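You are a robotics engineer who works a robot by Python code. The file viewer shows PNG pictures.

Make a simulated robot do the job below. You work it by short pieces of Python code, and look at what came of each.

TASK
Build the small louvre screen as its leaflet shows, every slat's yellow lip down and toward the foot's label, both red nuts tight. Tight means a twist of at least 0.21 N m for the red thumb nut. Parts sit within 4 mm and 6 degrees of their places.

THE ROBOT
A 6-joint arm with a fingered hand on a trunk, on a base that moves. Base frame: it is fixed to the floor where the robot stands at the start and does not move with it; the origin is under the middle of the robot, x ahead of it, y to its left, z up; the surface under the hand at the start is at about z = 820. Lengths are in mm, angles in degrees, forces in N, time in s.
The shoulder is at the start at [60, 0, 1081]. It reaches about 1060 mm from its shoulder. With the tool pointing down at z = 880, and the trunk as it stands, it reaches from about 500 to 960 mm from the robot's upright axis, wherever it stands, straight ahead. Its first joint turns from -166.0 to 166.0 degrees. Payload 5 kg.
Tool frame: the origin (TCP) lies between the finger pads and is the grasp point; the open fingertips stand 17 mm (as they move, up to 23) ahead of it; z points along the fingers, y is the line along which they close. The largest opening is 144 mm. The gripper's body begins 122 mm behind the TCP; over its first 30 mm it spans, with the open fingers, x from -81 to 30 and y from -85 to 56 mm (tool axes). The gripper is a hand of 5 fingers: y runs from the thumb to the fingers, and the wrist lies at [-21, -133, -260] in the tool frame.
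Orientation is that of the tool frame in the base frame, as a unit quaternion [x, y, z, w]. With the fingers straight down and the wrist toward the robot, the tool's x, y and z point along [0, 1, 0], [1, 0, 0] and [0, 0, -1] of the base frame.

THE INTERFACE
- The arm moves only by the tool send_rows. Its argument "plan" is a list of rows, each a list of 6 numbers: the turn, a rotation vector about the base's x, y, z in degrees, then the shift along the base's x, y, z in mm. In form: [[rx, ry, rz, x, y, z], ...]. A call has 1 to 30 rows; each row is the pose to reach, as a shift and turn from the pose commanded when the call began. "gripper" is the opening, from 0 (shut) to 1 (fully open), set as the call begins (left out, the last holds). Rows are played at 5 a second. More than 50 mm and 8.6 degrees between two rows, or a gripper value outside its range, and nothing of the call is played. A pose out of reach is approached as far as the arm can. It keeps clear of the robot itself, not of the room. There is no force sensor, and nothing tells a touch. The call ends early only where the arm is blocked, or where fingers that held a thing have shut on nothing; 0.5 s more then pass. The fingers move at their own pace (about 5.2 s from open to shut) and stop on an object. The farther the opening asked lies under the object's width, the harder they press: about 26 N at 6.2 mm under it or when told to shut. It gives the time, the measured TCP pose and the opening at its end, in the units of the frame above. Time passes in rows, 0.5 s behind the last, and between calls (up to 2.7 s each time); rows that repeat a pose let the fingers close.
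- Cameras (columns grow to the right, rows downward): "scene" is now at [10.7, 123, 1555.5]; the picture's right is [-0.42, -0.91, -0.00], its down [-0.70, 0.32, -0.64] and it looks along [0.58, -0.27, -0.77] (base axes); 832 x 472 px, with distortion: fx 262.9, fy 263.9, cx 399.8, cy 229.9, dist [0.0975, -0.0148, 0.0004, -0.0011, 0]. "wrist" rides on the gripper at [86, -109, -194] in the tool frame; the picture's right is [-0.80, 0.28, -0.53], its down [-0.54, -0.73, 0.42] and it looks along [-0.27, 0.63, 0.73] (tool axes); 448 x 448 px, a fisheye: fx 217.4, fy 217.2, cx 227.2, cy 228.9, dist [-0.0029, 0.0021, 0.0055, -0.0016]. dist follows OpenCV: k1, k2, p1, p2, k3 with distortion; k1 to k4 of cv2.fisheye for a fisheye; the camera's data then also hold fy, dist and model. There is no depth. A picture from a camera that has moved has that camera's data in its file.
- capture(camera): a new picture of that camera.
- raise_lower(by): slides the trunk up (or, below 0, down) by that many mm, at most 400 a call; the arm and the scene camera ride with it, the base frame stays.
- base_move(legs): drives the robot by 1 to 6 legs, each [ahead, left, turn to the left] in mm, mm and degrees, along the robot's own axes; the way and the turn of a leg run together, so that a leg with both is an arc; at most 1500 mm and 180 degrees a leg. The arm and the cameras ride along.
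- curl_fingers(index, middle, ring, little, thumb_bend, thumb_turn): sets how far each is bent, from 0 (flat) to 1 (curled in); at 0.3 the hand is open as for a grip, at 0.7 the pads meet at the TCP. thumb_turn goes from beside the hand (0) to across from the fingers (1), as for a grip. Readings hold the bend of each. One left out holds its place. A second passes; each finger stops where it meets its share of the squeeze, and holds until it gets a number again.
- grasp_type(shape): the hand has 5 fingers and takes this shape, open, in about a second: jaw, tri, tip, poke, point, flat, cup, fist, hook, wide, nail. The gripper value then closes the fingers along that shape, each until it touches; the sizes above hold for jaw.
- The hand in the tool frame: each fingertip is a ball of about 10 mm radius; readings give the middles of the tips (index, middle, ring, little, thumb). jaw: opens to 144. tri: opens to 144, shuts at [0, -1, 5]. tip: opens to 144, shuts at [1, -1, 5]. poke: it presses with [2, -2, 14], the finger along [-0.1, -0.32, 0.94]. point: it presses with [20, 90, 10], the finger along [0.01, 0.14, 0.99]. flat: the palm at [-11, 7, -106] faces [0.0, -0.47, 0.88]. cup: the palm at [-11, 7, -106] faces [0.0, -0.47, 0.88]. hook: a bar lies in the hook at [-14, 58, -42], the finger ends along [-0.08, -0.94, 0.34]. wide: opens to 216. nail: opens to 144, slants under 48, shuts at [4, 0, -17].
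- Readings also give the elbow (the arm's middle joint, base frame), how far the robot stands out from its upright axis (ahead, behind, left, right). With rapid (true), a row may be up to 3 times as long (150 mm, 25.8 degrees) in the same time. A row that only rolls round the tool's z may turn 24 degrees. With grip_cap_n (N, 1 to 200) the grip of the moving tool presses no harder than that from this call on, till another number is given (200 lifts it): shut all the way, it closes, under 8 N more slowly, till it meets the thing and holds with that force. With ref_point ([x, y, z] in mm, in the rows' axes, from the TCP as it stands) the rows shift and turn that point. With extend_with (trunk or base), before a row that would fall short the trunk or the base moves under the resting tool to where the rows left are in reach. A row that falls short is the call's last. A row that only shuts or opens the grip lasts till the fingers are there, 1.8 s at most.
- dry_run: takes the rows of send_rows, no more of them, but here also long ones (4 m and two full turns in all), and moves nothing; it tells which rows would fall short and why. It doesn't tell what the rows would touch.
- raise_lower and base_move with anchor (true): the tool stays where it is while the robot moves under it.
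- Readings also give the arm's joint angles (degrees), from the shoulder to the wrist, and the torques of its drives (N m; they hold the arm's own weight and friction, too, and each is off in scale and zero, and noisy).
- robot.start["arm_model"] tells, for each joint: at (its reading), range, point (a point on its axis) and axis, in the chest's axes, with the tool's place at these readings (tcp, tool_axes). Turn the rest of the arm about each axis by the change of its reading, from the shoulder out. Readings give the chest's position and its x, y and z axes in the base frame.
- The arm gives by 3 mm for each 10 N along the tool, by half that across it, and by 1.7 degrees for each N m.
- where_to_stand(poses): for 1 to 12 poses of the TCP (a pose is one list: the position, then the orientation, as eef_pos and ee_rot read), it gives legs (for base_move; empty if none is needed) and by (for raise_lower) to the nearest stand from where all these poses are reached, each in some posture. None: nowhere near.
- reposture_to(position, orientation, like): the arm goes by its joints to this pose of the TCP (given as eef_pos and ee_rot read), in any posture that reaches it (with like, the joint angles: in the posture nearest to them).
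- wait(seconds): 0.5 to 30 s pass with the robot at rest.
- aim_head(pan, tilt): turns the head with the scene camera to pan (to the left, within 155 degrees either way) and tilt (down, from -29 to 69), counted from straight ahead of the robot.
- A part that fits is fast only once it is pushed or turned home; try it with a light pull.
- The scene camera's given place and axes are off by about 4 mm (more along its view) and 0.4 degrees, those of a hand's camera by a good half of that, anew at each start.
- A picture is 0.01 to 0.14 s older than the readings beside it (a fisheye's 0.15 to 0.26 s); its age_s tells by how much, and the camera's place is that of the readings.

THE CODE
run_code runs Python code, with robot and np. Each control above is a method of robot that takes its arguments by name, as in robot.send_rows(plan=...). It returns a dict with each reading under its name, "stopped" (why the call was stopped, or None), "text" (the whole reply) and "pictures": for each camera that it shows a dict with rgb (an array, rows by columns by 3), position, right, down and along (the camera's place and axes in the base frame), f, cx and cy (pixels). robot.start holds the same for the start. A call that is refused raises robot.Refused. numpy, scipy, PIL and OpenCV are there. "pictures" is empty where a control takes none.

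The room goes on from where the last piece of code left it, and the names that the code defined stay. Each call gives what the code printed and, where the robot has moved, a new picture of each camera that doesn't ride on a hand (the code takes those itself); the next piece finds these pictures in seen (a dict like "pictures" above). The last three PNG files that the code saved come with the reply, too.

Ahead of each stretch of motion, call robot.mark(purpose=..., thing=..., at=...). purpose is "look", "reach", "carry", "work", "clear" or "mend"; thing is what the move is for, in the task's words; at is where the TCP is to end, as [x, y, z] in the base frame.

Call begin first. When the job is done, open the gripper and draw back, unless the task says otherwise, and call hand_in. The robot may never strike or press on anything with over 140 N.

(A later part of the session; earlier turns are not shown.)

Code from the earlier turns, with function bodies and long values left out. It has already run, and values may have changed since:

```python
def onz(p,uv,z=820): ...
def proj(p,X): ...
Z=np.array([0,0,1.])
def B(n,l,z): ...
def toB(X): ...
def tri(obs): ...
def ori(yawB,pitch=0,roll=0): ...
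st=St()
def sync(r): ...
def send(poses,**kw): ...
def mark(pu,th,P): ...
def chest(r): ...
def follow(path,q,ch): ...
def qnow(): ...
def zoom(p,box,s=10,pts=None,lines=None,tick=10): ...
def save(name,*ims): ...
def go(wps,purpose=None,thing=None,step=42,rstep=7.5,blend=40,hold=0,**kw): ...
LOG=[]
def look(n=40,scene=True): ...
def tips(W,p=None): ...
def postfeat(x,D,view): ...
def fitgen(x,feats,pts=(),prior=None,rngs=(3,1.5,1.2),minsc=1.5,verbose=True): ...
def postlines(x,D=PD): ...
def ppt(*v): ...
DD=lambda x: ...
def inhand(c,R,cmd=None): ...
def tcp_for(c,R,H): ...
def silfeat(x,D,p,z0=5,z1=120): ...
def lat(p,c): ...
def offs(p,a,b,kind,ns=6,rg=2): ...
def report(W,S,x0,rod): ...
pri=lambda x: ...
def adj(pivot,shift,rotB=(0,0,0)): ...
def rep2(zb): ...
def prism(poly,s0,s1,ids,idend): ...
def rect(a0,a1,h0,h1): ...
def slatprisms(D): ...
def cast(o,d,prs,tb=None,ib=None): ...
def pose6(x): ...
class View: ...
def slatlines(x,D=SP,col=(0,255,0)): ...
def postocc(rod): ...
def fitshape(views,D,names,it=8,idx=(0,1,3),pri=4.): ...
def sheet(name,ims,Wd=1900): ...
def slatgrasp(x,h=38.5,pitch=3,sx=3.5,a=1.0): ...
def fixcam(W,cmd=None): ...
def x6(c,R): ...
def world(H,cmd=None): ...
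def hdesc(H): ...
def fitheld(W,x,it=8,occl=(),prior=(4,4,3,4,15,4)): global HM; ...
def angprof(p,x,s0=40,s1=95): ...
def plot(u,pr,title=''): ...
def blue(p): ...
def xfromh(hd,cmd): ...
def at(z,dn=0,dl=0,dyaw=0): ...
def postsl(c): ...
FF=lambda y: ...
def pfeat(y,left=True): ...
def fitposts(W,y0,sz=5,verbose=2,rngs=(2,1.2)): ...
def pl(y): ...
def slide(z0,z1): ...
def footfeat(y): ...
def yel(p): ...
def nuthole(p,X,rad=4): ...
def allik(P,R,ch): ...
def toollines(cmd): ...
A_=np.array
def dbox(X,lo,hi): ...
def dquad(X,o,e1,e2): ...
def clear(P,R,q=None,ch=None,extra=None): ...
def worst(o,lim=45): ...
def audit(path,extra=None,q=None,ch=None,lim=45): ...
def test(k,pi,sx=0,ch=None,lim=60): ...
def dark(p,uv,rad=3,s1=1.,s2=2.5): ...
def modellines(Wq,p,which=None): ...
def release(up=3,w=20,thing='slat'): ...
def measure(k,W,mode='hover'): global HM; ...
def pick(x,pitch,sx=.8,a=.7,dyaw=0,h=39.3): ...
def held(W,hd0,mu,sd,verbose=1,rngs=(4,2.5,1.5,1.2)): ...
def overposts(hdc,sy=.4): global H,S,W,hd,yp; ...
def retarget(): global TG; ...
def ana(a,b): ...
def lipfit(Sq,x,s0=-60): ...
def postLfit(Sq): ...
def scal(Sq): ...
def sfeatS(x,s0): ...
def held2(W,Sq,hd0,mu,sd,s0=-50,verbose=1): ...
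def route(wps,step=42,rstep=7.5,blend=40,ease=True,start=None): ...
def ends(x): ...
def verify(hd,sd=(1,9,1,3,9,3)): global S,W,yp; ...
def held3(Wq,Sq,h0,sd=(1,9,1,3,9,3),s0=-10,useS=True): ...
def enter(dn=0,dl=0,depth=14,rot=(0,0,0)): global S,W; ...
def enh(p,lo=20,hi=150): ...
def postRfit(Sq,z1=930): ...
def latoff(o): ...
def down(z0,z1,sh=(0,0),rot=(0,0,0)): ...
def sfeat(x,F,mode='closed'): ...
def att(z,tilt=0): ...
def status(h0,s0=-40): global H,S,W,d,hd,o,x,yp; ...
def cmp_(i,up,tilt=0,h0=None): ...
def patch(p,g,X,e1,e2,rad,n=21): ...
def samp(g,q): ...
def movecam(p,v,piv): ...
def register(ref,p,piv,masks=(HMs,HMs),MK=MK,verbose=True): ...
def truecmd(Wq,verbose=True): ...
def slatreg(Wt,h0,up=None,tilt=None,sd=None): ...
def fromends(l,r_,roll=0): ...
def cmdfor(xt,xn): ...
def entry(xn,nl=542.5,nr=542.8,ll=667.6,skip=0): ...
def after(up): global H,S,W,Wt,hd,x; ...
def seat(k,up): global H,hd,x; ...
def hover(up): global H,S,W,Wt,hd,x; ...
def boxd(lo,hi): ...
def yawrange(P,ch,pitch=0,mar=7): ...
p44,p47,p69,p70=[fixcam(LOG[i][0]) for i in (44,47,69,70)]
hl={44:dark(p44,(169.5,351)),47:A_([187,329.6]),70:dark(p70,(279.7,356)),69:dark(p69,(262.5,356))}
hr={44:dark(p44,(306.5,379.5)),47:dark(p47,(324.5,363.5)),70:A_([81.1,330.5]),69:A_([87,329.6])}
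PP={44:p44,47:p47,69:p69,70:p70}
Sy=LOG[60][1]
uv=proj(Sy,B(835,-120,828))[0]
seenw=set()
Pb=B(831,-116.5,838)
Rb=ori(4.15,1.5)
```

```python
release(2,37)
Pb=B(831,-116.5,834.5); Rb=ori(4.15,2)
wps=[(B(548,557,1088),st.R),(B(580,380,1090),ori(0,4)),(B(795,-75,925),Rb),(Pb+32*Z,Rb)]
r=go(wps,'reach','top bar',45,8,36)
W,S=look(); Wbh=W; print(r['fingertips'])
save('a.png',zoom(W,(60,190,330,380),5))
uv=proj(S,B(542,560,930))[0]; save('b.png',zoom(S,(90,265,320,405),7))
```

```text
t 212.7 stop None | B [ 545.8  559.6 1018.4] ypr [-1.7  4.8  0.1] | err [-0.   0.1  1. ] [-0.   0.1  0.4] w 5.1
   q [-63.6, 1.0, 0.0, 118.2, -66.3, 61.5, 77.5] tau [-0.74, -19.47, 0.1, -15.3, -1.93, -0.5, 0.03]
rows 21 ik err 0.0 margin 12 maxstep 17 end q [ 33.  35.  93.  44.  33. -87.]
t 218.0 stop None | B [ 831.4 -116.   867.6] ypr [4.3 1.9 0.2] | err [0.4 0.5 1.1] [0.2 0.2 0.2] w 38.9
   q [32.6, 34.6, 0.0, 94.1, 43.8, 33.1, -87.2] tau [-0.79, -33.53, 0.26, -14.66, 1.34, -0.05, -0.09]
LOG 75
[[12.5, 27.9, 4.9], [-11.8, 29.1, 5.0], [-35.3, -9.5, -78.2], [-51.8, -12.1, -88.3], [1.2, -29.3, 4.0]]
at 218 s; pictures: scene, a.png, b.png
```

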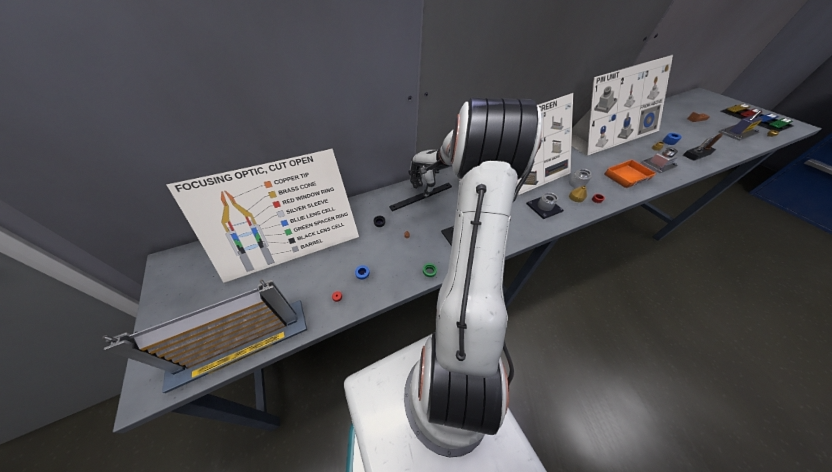

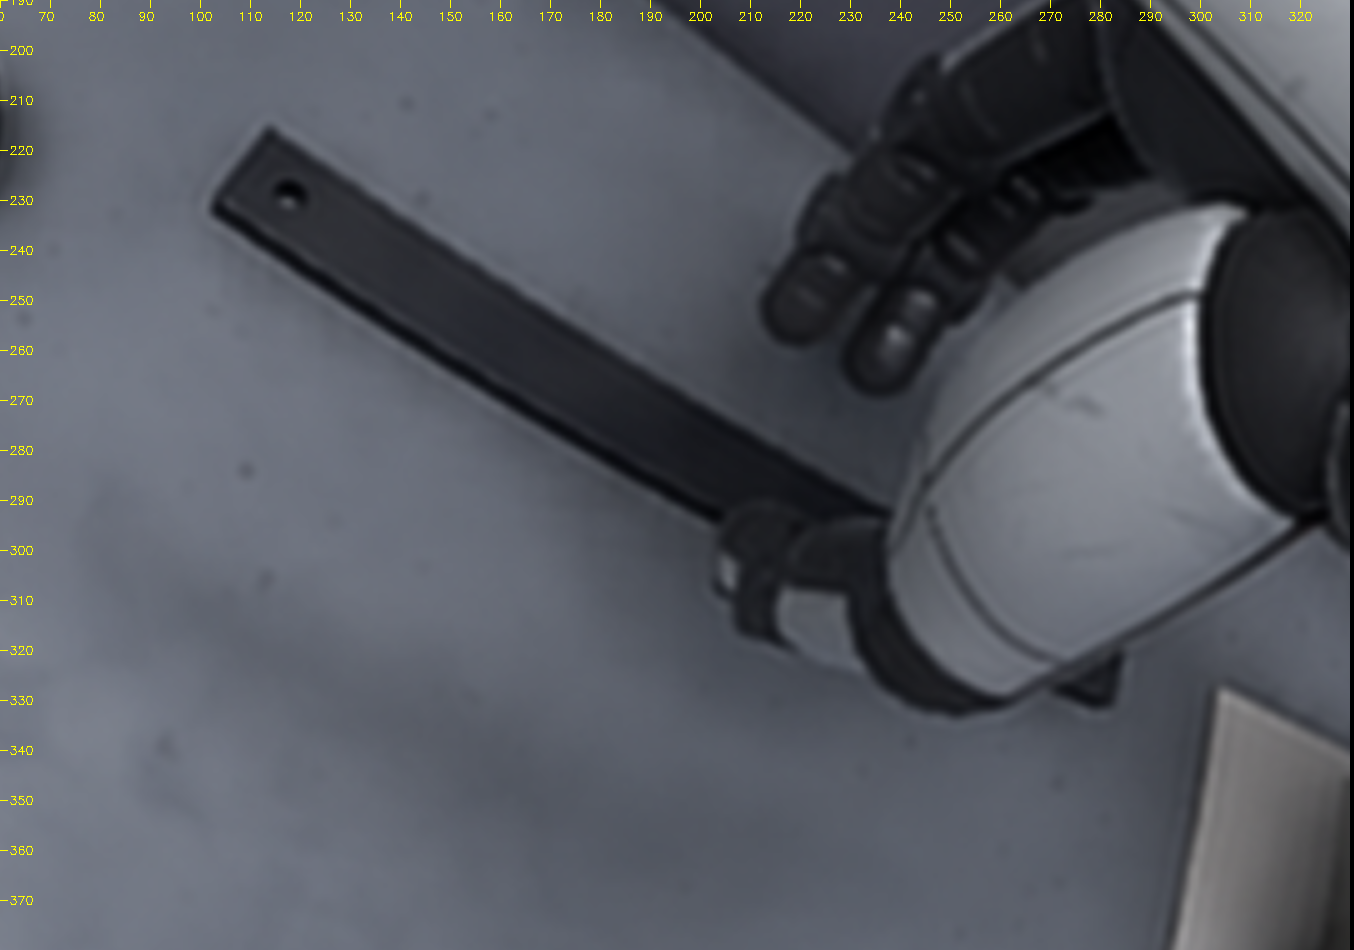

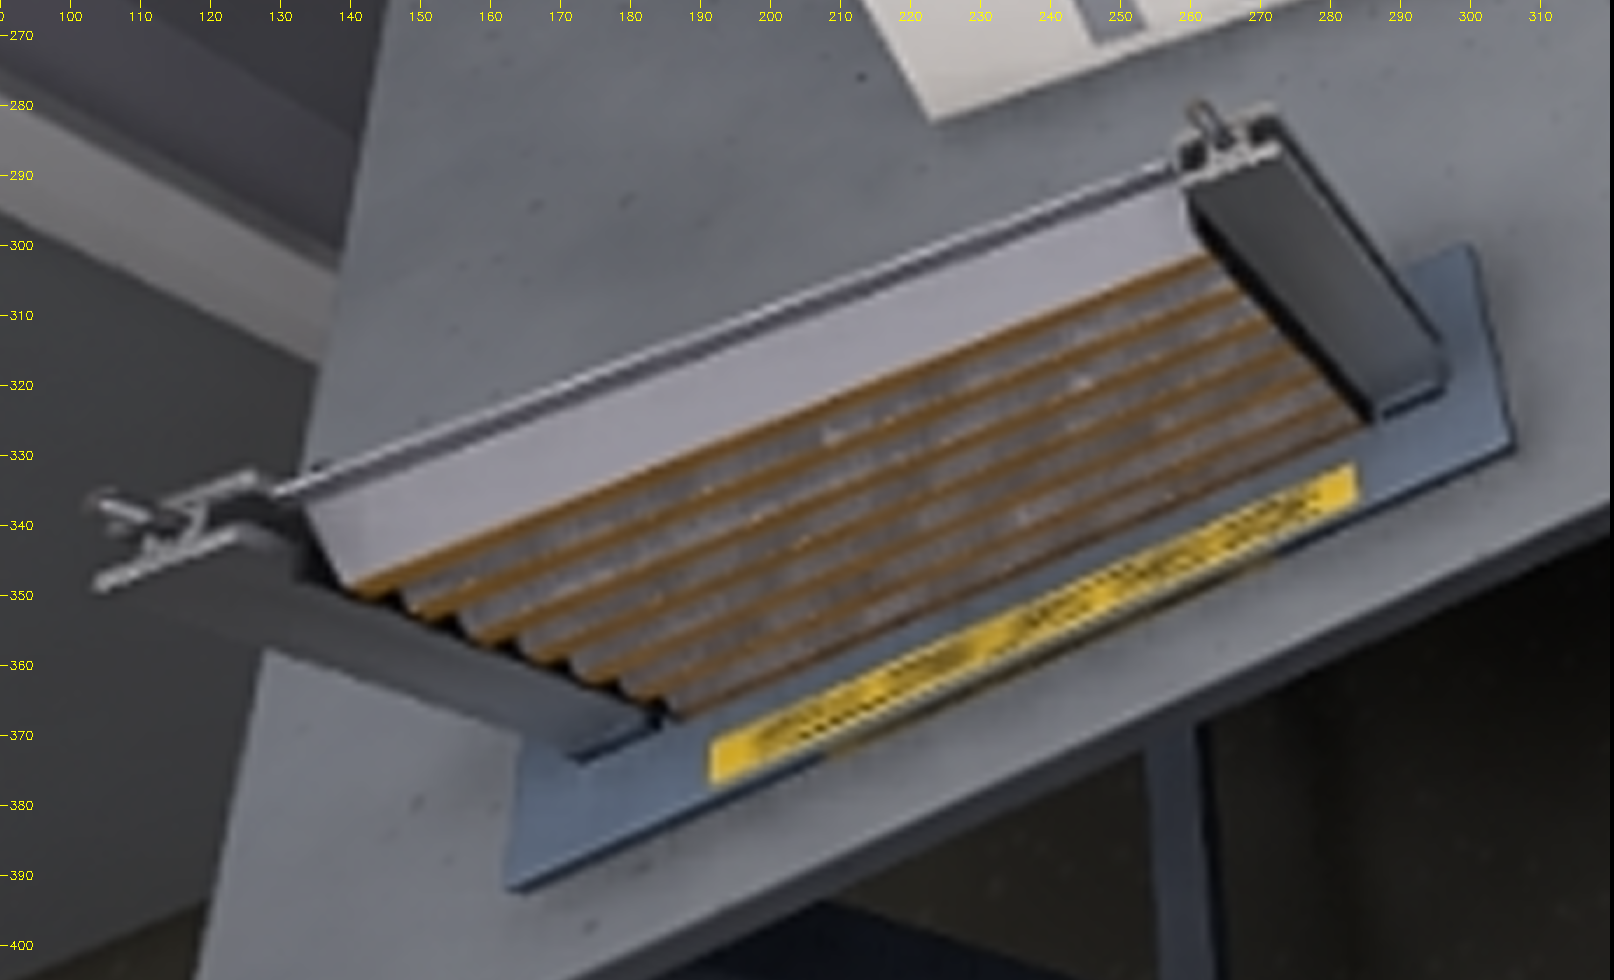

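```python
def barsil(p,x,D,ys=(-132,132),endsel=(1,-1),inner=False):
    c,R=pose6(x); f=lambda *v:c+R@A_(v,float); a,b,t=D[1]/2,D[0]/2,D[2]; e=R.T@(p['position']-c); o=[]
    for s in (1,-1):
        z=0 if s*e[0]>a else t
        o.append((f(s*a,ys[0],z),f(s*a,ys[1],z),'edge',8))
        if inner and z==0: o.append((f(s*a,ys[0],t),f(s*a,ys[1],t),'edge',8))
    for s in endsel:
        z=0 if s*e[1]>b else t
        o.append((f(-a+4,s*b,z),f(a-4,s*b,z),'edge',2))
    return o
p75=fixcam(W); p46=fixcam(LOG[46][0])
V=[(p44,dict()),(p47,dict()),(p69,dict()),(p70,dict()),(p75,dict(ys=(20,132),endsel=(1,)))]
X0=[279,24,9]+[832,-117,4.5]*2+[830.5,-116,4.1]+[831.6,-116.7,4.15]+[831,-118,4.15]
c_=toB(onz(p75,A_([(113.8,214.7),(102,230.3),(118,228.8),(282.7,330.8)]),829)); print(c_)
mk=lambda X,i:[X[3+3*i],X[4+3*i],820,X[5+3*i],0,0]
X=fitgen(X0,[(p,(lambda X,i=i,p=p,kw=kw:barsil(p,mk(X,i),X[:3],**kw))) for i,(p,kw) in enumerate(V)],rngs=(4,2.5,1.5,1.2),verbose=2)
save('a.png',zoom(W,(95,208,135,245),18),zoom(W,(260,310,295,340),18))
```

```text
[[ 832.03   22.17  829.  ]
 [ 806.9    19.94  829.  ]
 [ 820.94    6.88  829.  ]
 [ 828.62 -255.56  829.  ]]
fit [ 280.44   24.48    6.47  831.59 -118.19    4.39  830.68 -118.75    4.29  830.48 -115.91    3.94  831.8  -116.31    4.1   830.73 -117.92    4.07] 
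 sd [0.41 0.1  0.29 0.1  0.24 0.06 0.1  0.24 0.05 0.07 0.19 0.06 0.06 0.2  0.06 0.17 0.2  0.1 ]
[[-0.2, -0.1, -0.2, -0.2, -0.1, -0.1, 0.0, -0.0], [0.1, 0.2, 0.1, 0.2, 0.1, 0.1, 0.1, -0.0], [0.0, 0.0], [-0.1, -0.0], [-0.2, -0.1, -0.2, -0.2, -0.1, -0.1, -0.0, 0.0], [0.2, 0.1, 0.1, 0.2, 0.1, 0.1, 0.0, -0.0], [-0.0, -0.1], [0.7, 0.6], [0.8, 0.3, 0.1, -0.0, -0.1, 0.0, 0.1, -0.1], [-0.4, -0.4, -0.1, 0.1, -0.0, -0.0, -0.0, 0.0], [-0.1, -0.0], [0.1, -0.0], [0.6, 0.5, 0.0, -0.1, -0.0, -0.1, 0.0, -0.2], [-0.4, -0.2, -0.0, 0.1, -0.1, 0.1, 0.1, 0.2], [0.2, 0.2], [-0.0, -0.1], [0.1, 0.1, 0.1, 0.1, 0.1, 0.0, 0.1, 0.0], [-0.1, -0.1, -0.1, -0.1, -0.1, -0.1, -0.1, -0.1], [-0.0, 0.0]]
at 218 s; pictures: a.png
```

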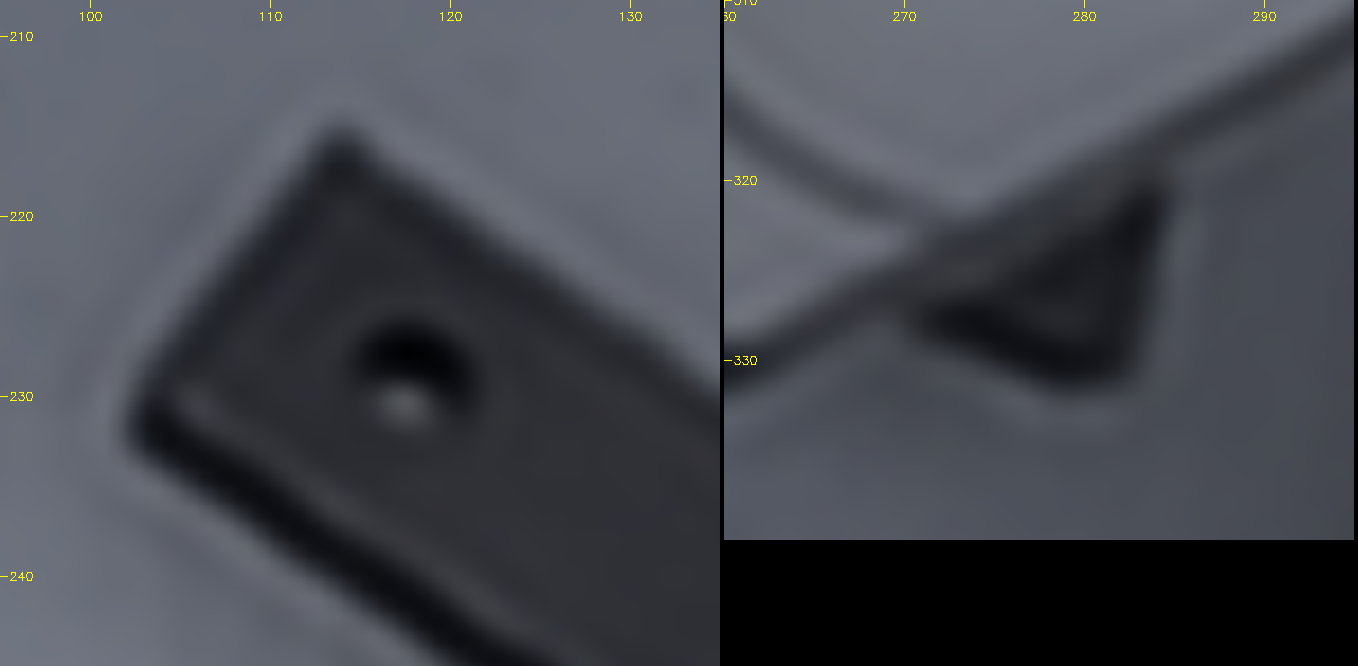

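```python
Pb=B(831.2,-116.5,833.4); Rb=ori(4.1,1.5)
r=go([(Pb,Rb)],'reach','top bar',step=13)
print(r['fingertips'])
W,S=look(scene=False); Wb0=W
r=send([(Pb,Rb)]*4,gripper=0.0,grip_cap_n=18); print(r['fingertips'])
W,S=look(scene=False); Wb1=W
save('a.png',zoom(ana(Wb0,Wb1),(80,190,320,350),6))
```

```text
rows 5 ik err 0.0 margin 53 maxstep 1 end q [ 32.  38.  94.  49.  31. -91.]
t 219.1 stop None | B [ 831.1 -115.8  836.9] ypr [ 4.2  1.3 -0.1] | err [-0.1  0.7  3.5] [-0.1  0.2  0.1] w 39.6
   q [32.3, 37.5, 0.0, 93.8, 47.1, 31.0, -90.0] tau [-0.34, -26.92, 0.52, -11.33, 0.79, -0.17, -0.18]
[[12.5, 27.9, 4.9], [-11.8, 29.1, 5.0], [-35.3, -9.5, -78.2], [-51.8, -12.1, -88.3], [1.2, -29.3, 4.0]]
LOG 76
t 221.3 stop None | B [ 831.4 -116.4  838.5] ypr [ 4.3  1.5 -0.1] | err [0.2 0.1 5.1] [-0.1 -0.   0.2] w 16.4
   q [32.3, 37.5, 0.0, 93.9, 47.5, 31.0, -90.4] tau [-0.96, -27.67, 0.2, -11.45, 0.88, -0.24, -0.2]
[[12.1, 15.9, 6.3], [-12.4, 17.0, 6.1], [-35.8, -9.8, -87.2], [-51.5, -10.1, -94.9], [-0.4, -23.0, 4.0]]
LOG 77
at 221 s; pictures: scene, a.png
```

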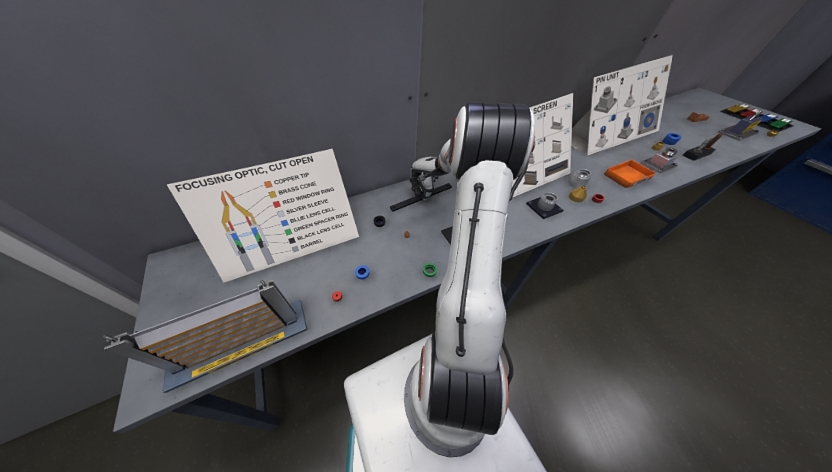

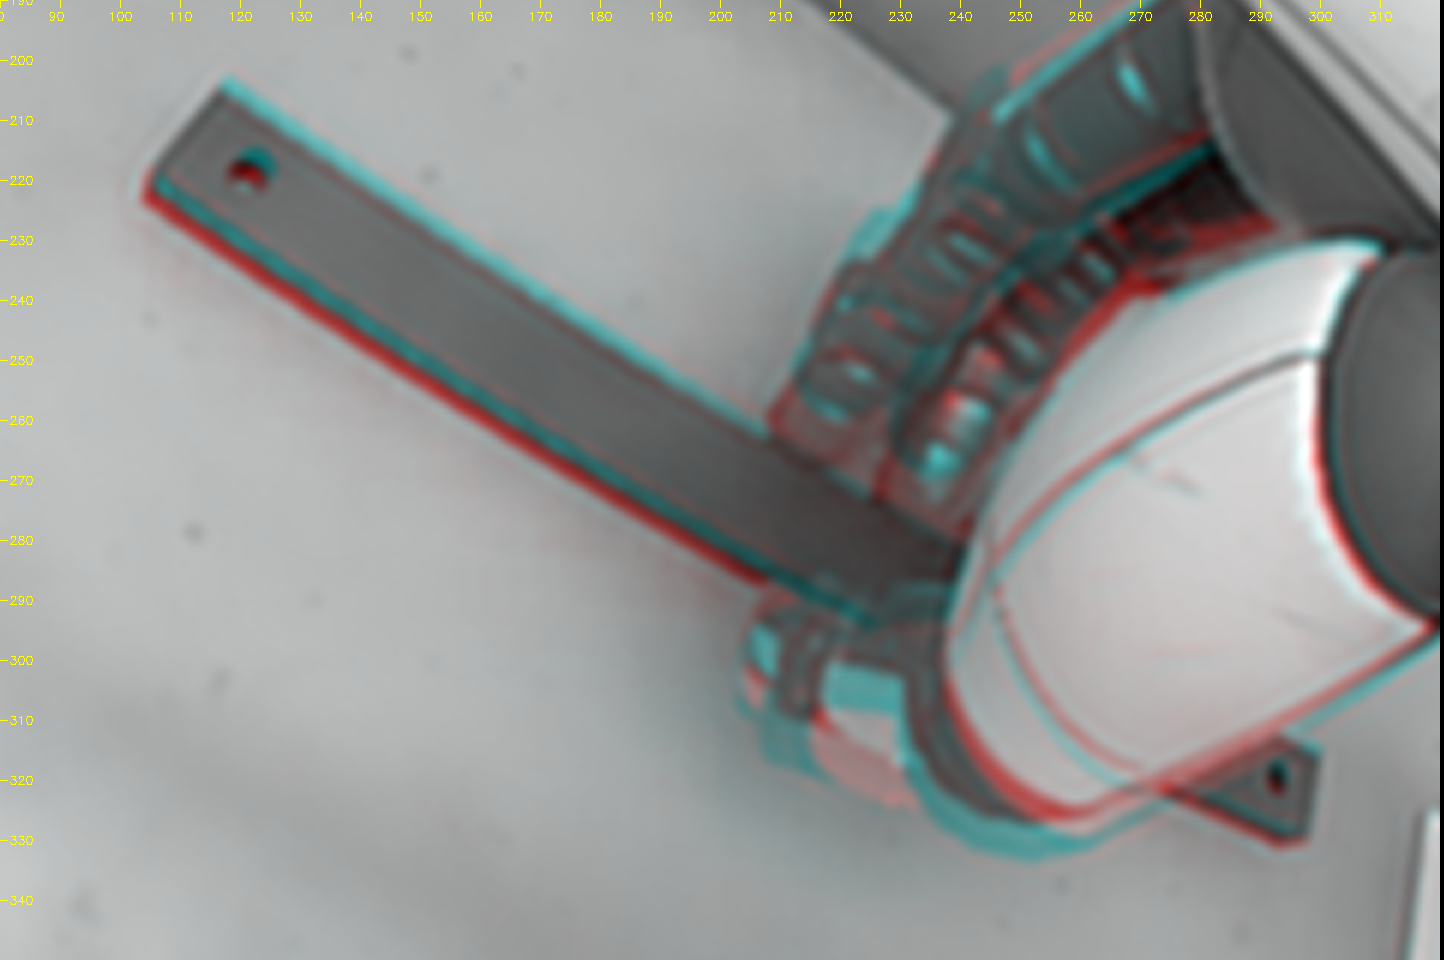

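```python
path=[(Pb+B(0,0,dz),Rb) for dz in (6,14,24,34,40,40.2)]
mark('carry','top bar',B(545,558,1034)); r=send(path); print(r['fingertips'])
W,S=look(scene=False); Wb2=W
save('a.png',zoom(ana(Wb1,Wb2),(80,190,320,350),6))
save('b.png',zoom(W,(95,198,140,240),18),zoom(W,(268,305,305,338),18))
```

```text
t 222.6 stop stopped in row 6: the held thing left the tool; the commanded pose is now the measured one | B [ 831.  -115.3  874.1] ypr [ 4.3  1.6 -0. ] | err [-0.2  1.2  0.5] [ 0.  -0.1  0.2] w 0.4
   q [32.3, 34.0, 0.0, 93.8, 41.8, 33.5, -85.3] tau [-0.94, -31.93, 0.27, -14.88, 1.22, 0.03, 0.0]
time_s: 222.6
eef_pos: [626.4, -558.1, 874.1]
ee_rot: [0.864, 0.504, 0.007, 0.012]
width: 0.4
shape: tri
bend: [0.7, 0.7, 0.95, 0.96, 0.69, 1.0]
fingertips: [[13.4, 7.4, 6.1], [-13.5, 10.3, 6.0], [-35.9, -10.2, -79.3], [-52.4, -12.2, -88.2], [0.7, -12.6, 4.4]]
joint angles: [32.3, 34.0, 0.0, 93.8, 41.8, 33.5, -85.3]
joint torques: [-0.94, -31.93, 0.27, -14.88, 1.22, 0.03, 0.0]
elbow: [350.2, -188.6, 1354.8]
joints allow a turn about the tool's z of: [10.0, -80.0]
trunk travel left (down, up): [-490.0, 100.0]
robot x, y, heading: [205.3, 54.9, -33.8]
stands out: [757.0, 319.0, 319.0, 370.0]
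chest position: [209.8, 54.3, 1080.1]
chest axes: [[0.8314, -0.5557, -0.0012], [0.5557, 0.8314, 0.0005], [0.0007, -0.0011, 1.0]]
head pan, tilt: [-24.7, 50.3]
stopped in row 6: the held thing left the tool; the commanded pose is now the measured one
[[13.4, 7.4, 6.1], [-13.5, 10.3, 6.0], [-35.9, -10.2, -79.3], [-52.4, -12.2, -88.2], [0.7, -12.6, 4.4]]
LOG 78
at 223 s; pictures: scene, a.png, b.png
```

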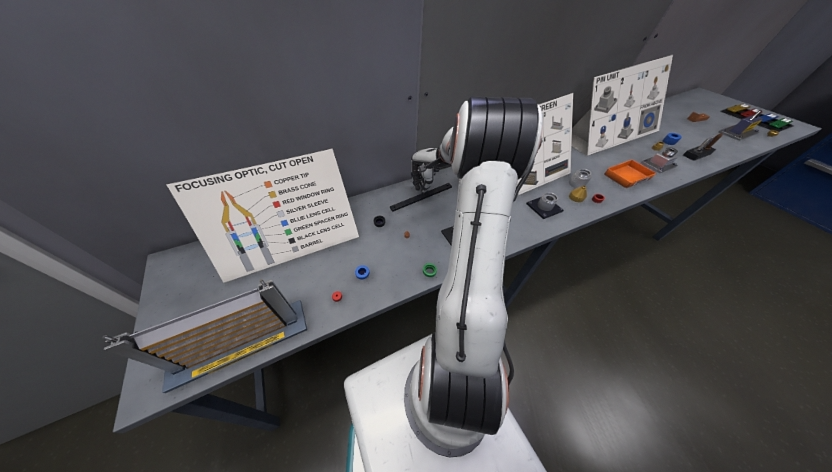

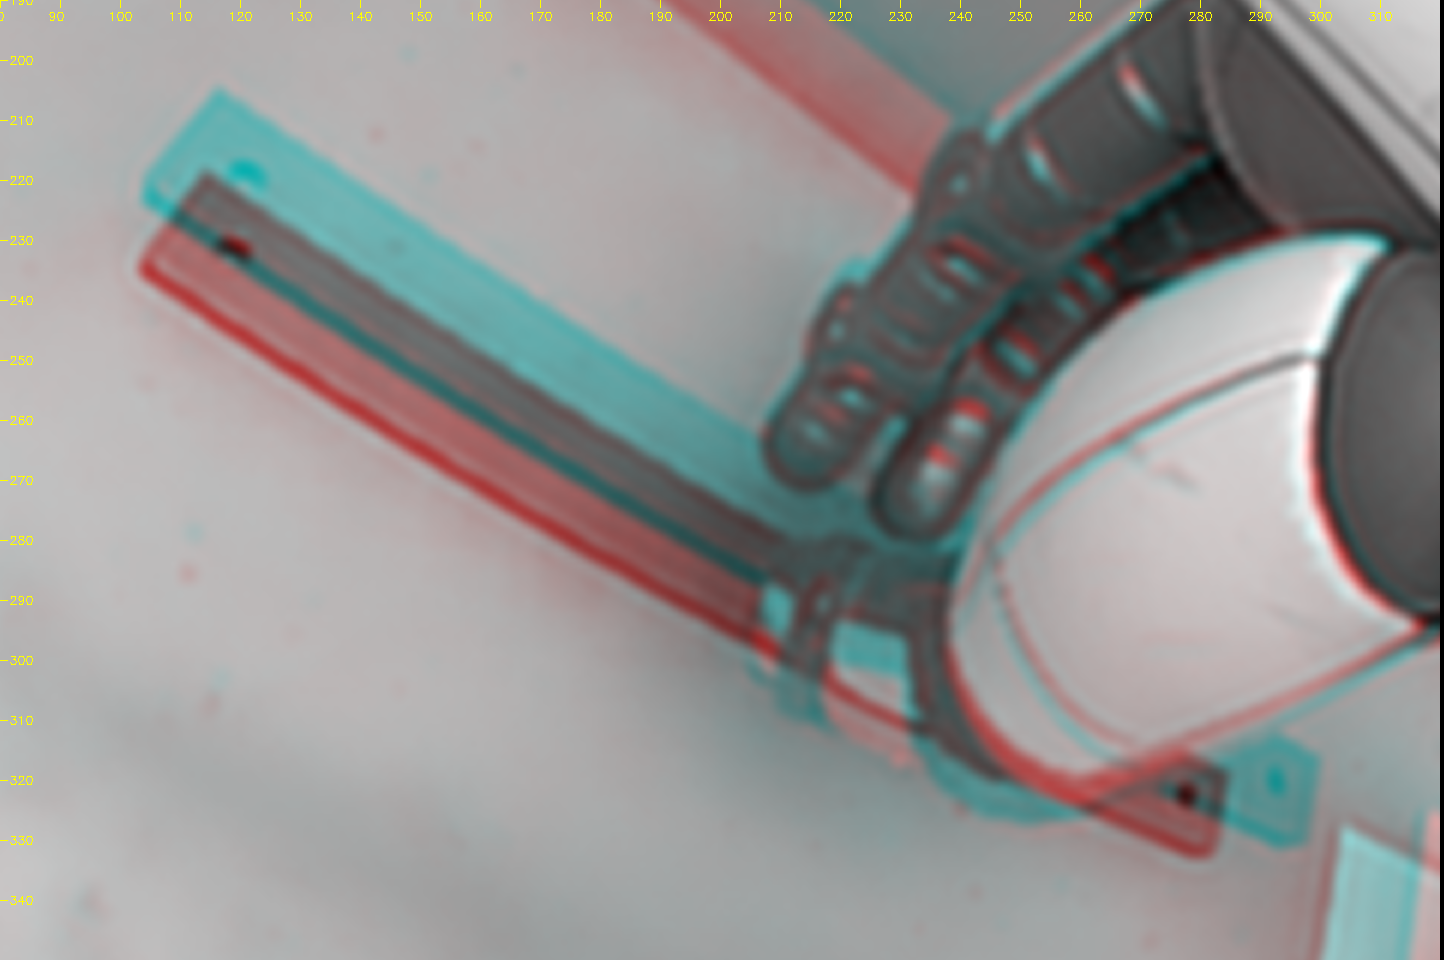

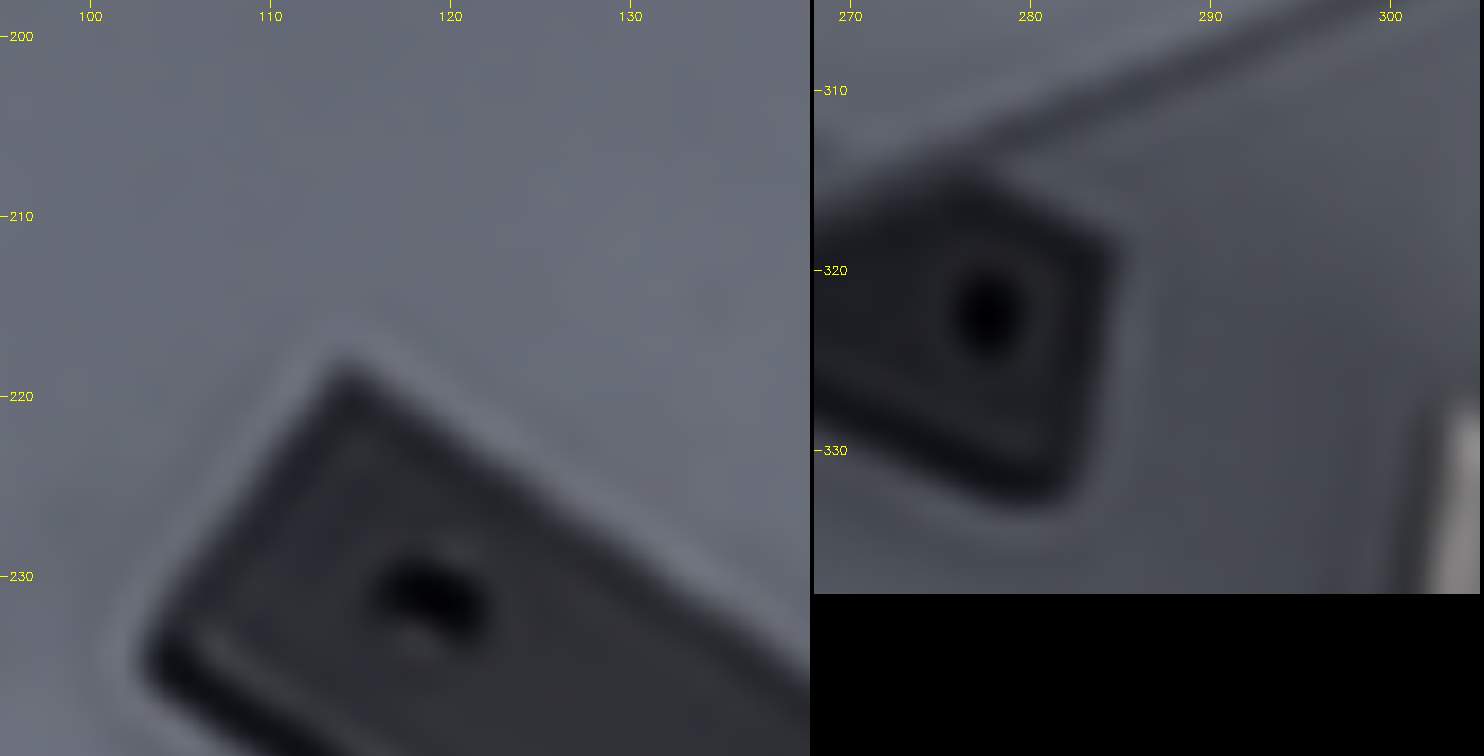

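```python
sync(r)
W['cmd']=(st.P.copy(),st.R.copy())
BD=[280.4,24.4,7]
def fitbar(W,x0,kw=dict(ys=(20,132),endsel=(1,)),verbose=1):
    p=fixcam(W); return fitgen(x0,[(p,lambda X:barsil(p,[X[0],X[1],820,X[2],0,0],BD,**kw))],rngs=(4,2.5,1.5,1.2),verbose=verbose)
xb=fitbar(W,[829,-118,4.1],verbose=2)
mark('mend','top bar',B(830,-116.5,825))
r=robot.grasp_type(shape='nail'); print(r['text']); st.r=r
```

```text
fit [ 831.44 -118.17    4.35] 
 sd [0.23 0.14 0.16]
[[0.2, 0.2, 0.2, 0.3, 0.3, 0.2, 0.3, 0.2], [-0.2, -0.2, -0.2, -0.2, -0.2, -0.2, -0.2, -0.2], [0.1, -0.1]]
time_s: 223.5
eef_pos: [626.1, -557.6, 874.3]
ee_rot: [0.864, 0.504, 0.007, 0.012]
width: 137.9
shape: nail
bend: [0.31, 0.92, 0.95, 0.96, 0.32, 0.97]
fingertips: [[1.2, 78.2, 5.4], [-12.9, -6.1, -65.2], [-35.9, -10.2, -79.3], [-52.4, -12.2, -88.2], [1.0, -79.7, 3.9]]
joint angles: [32.3, 33.9, 0.0, 93.9, 41.7, 33.5, -85.2]
joint torques: [-0.56, -32.35, 0.15, -15.04, 1.18, 0.0, -0.05]
elbow: [350.2, -188.6, 1354.8]
trunk travel left (down, up): [-490.0, 100.0]
robot x, y, heading: [205.3, 54.9, -33.8]
stands out: [779.0, 319.0, 319.0, 370.0]
chest position: [209.8, 54.3, 1080.1]
chest axes: [[0.8314, -0.5557, -0.0012], [0.5557, 0.8314, 0.0005], [0.0007, -0.0011, 1.0]]
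head pan, tilt: [-24.7, 50.3]
at 224 s; pictures: scene
```

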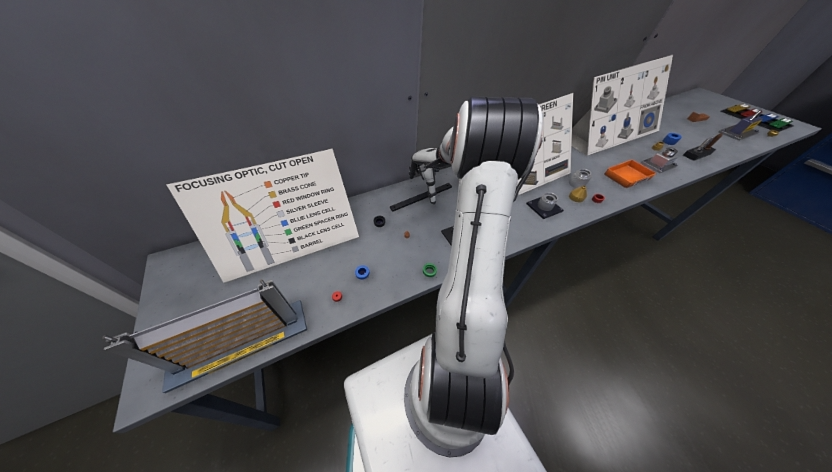

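```python
Rb=ori(4.3,0)
Cb=B(831.6,-116.7,820)
Pn=Cb+Rb@A_([-3.5,0,0])+26*Z
path=route([(Pn,Rb)],step=5)+[(Pn,Rb)]*2
r=send(path,gripper=35/144,grip_cap_n=10); print(r['fingertips'],r['bend'])
W,S=look(); Wn0=W
save('a.png',zoom(W,(160,200,310,350),7))
```

```text
t 226.0 stop None | B [ 831.4 -122.   846.2] ypr [ 4.3 -0.2 -0.1] | err [-0.5 -1.8  0.2] [-0.2  0.2  0. ] w 36.4
   q [32.3, 37.4, 0.0, 92.0, 40.7, 32.7, -84.5] tau [-0.5, -33.86, 0.26, -14.66, 1.17, -0.08, -0.04]
[[2.5, 26.9, -15.9], [-12.0, -5.8, -67.9], [-36.0, -10.2, -78.7], [-51.0, -11.4, -88.4], [1.2, -29.8, -17.6]] [0.71, 0.93, 0.95, 0.96, 0.48, 1.0]
LOG 79
at 226 s; pictures: scene, a.png
```

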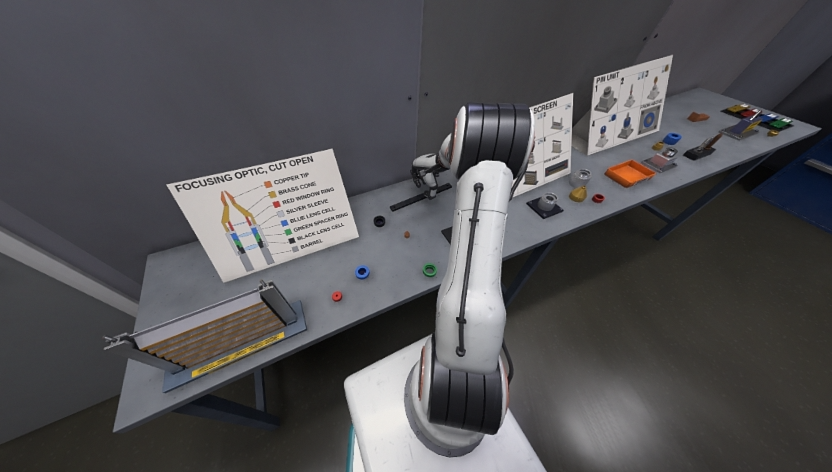

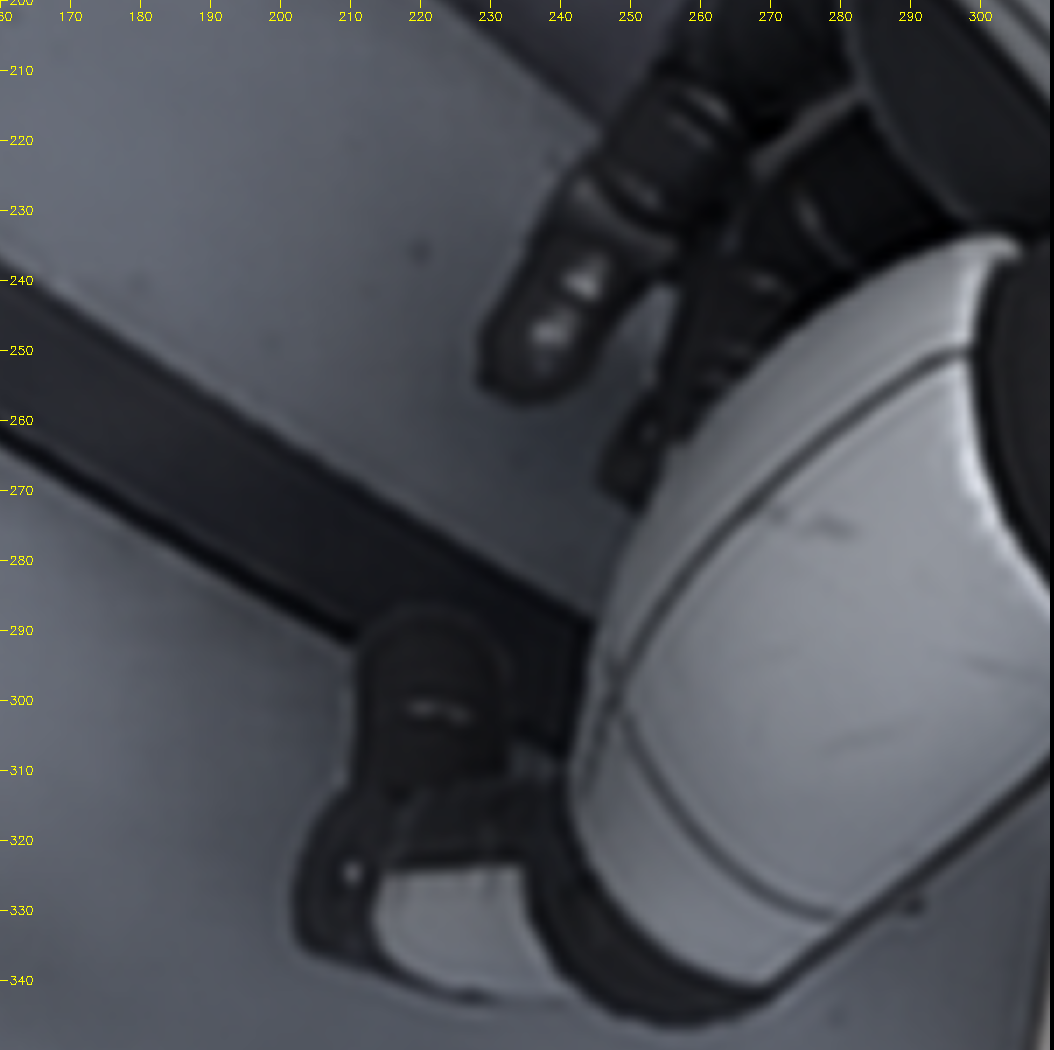

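```python
BD=[280.4,24.3,6.2]
xb=fitbar(W,xb,verbose=2)
p=fixcam(W); c,R=pose6([xb[0],xb[1],820,xb[2],0,0])
ln=tips(W,p)+[(c+R@A_([-12,0,6]),c+R@A_([12,0,6]))]
save('a.png',zoom(p,(190,215,280,335),9,lines=ln))
print(st.R.T@(c-st.P))
```

```text
fit [ 828.59 -117.84    4.23] 
 sd [0.22 0.13 0.16]
[[0.2, 0.2, 0.3, 0.3, 0.3, 0.3, 0.3, 0.3], [-0.2, -0.2, -0.2, -0.2, -0.2, -0.2, -0.2, -0.2], [-0.0, 0.0]]
[ 2.59 -3.09 26.  ]
at 226 s; pictures: a.png
```

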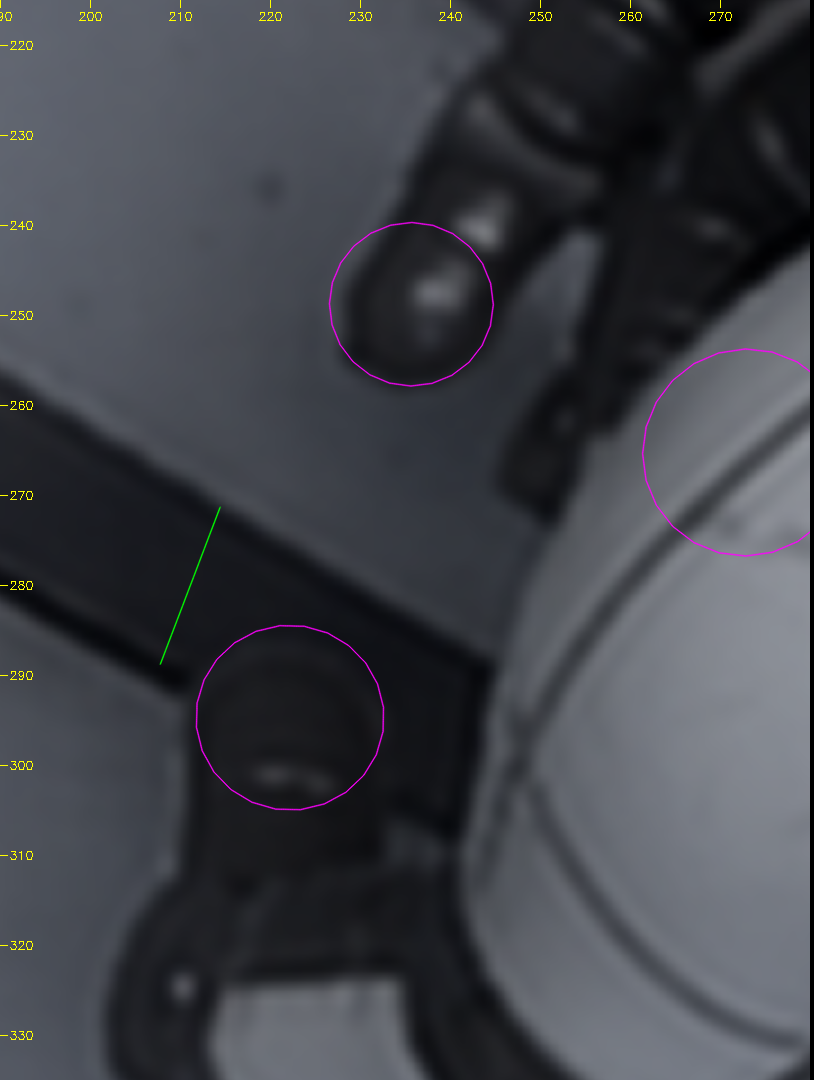

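```python
Pn=st.P+st.R@A_([.8,-1.2,0]); Pn[2]=814.5
r=go([(Pn,Rb)],None,None,step=10); print(r['fingertips'])
W,S=look(); Wn1=W
save('a.png',zoom(W,(160,200,330,350),7)); fitbar(W,xb,verbose=2)
```

```text
rows 6 ik err 0.0 margin 54 maxstep 1 end q [ 32.  40.  93.  47.  30. -90.]
t 227.4 stop None | B [ 832.1 -120.1  813.7] ypr [ 4.3 -0.2 -0.1] | err [ 1.5 -0.7 -0.8] [-0.2  0.2  0. ] w 34.8
   q [32.3, 40.3, 0.0, 92.5, 46.4, 30.2, -89.5] tau [-0.91, -34.33, 0.29, -13.97, 1.21, 0.07, -0.1]
[[2.4, 27.3, -16.9], [-12.4, -5.4, -66.8], [-35.6, -9.3, -77.6], [-52.0, -12.3, -87.5], [2.9, -28.6, -18.3]]
LOG 80
fit [ 827.81 -118.78    4.24] 
 sd [0.23 0.11 0.16]
[[0.3, 0.3, 0.3, 0.4, 0.4, 0.3, 0.3, 0.3], [-0.2, -0.3, -0.3, -0.2, -0.2, -0.2, -0.3, -0.2], [0.0, -0.0]]
at 227 s; pictures: scene, a.png
```

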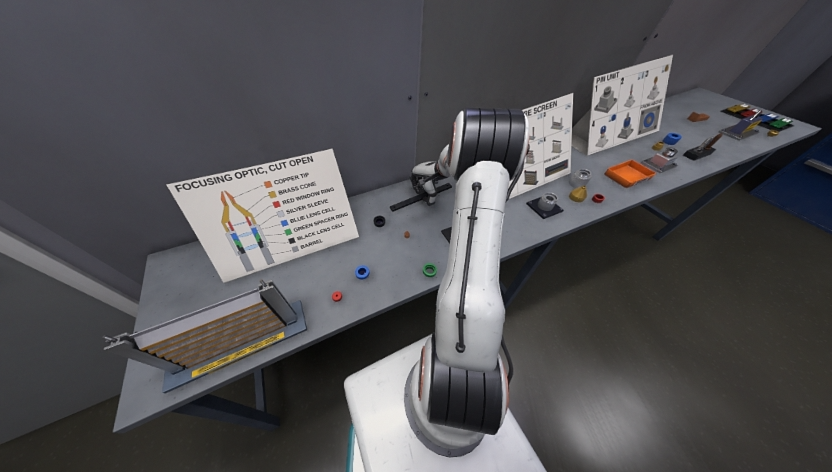

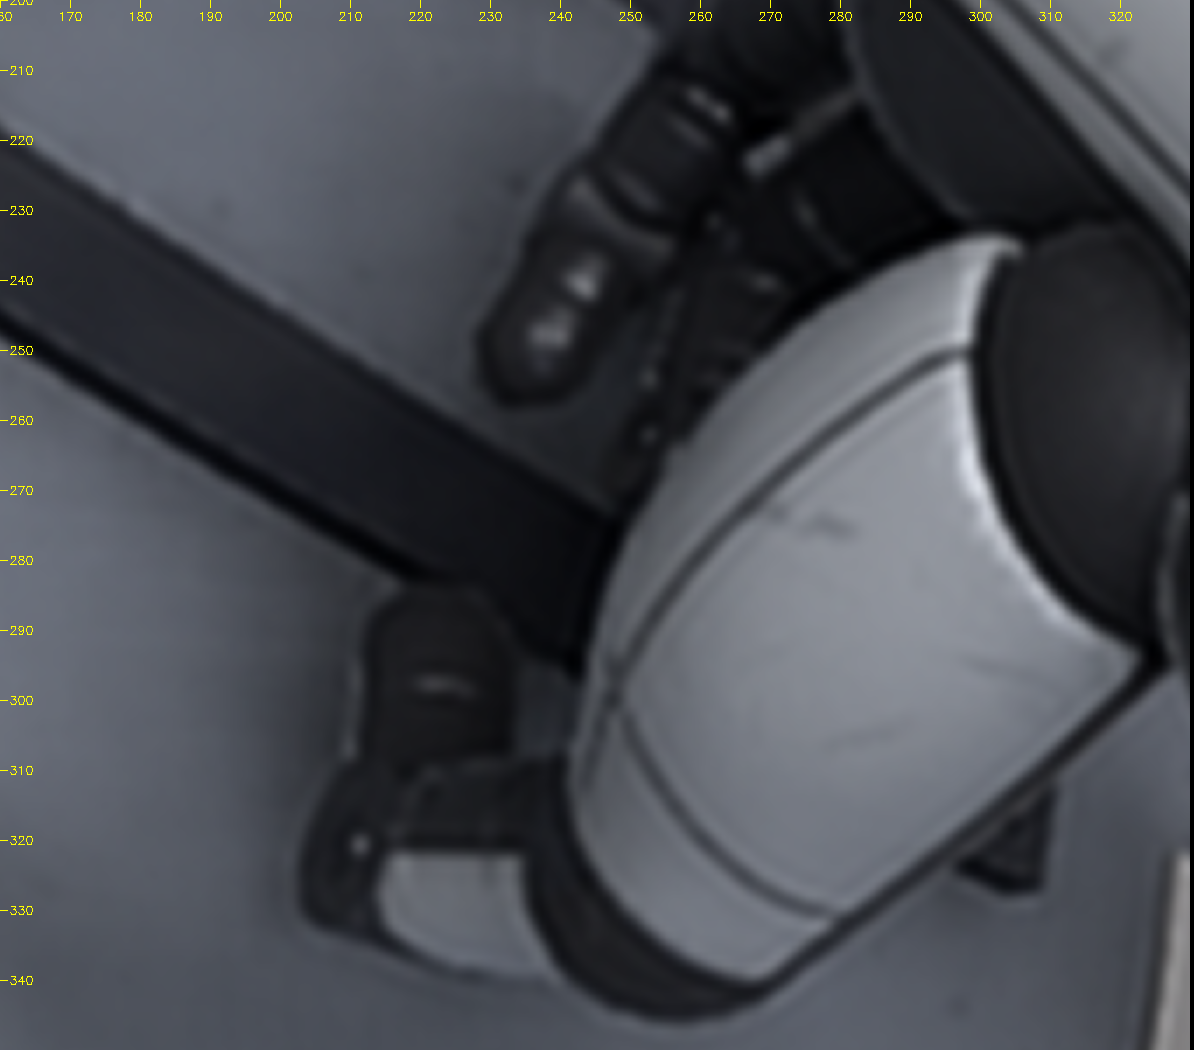

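```python
Pn=st.P+B(-.5,0,-3.2)
r=send([(st.P+B(-.3,0,-2),Rb),(Pn,Rb)]); print(r['fingertips'])
```

```text
t 228.2 stop None | B [ 830.9 -118.4  815. ] ypr [ 4.3  0.2 -0.1] | err [0.8 1.1 3.7] [-0.1 -0.2  0. ] w 34.7
   q [32.3, 40.2, 0.0, 92.8, 47.6, 30.0, -90.6] tau [-0.11, -29.95, 0.19, -11.72, 0.8, 0.01, -0.14]
[[2.4, 27.3, -16.9], [-12.4, -5.4, -66.8], [-35.6, -9.3, -77.6], [-52.0, -12.3, -87.5], [2.9, -28.6, -18.3]]
at 228 s; pictures: scene
```

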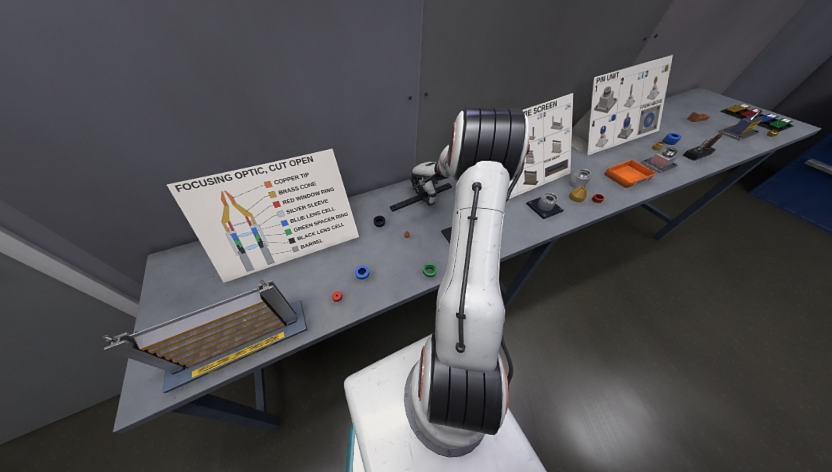

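```python
W,S=look(scene=False); Wn2=W
Pn=st.P+.6*Z
r=send([(Pn,Rb)]*4,gripper=0.0,grip_cap_n=8); print(r['fingertips'],r['bend'])
W,S=look(); Wn3=W
save('a.png',zoom(W,(160,200,330,350),7)); fitbar(W,xb,verbose=2)
save('b.png',zoom(ana(Wn2,Wn3),(80,170,330,350),6))
```

```text
LOG 81
t 230.4 stop None | B [ 831.  -118.8  814.6] ypr [ 4.2 -0.1 -0.1] | err [0.9 0.7 2.7] [-0.1  0.1 -0.1] w 19.2
   q [32.3, 40.3, 0.0, 92.6, 46.9, 30.1, -89.9] tau [-0.9, -31.5, 0.11, -12.03, 0.79, 0.08, -0.03]
[[5.5, 18.3, -16.5], [-12.5, -5.5, -80.5], [-35.3, -8.8, -90.9], [-51.6, -8.9, -98.6], [2.3, -23.7, -18.7]] [0.73, 1.0, 1.0, 1.0, 0.48, 1.0]
LOG 82
fit [ 826.9  -118.56    4.39] 
 sd [0.23 0.12 0.17]
[[0.3, 0.3, 0.3, 0.4, 0.4, 0.3, 0.4, 0.3], [-0.2, -0.2, -0.2, -0.2, -0.2, -0.3, -0.3, -0.3], [-0.1, 0.1]]
at 230 s; pictures: scene, a.png, b.png
```

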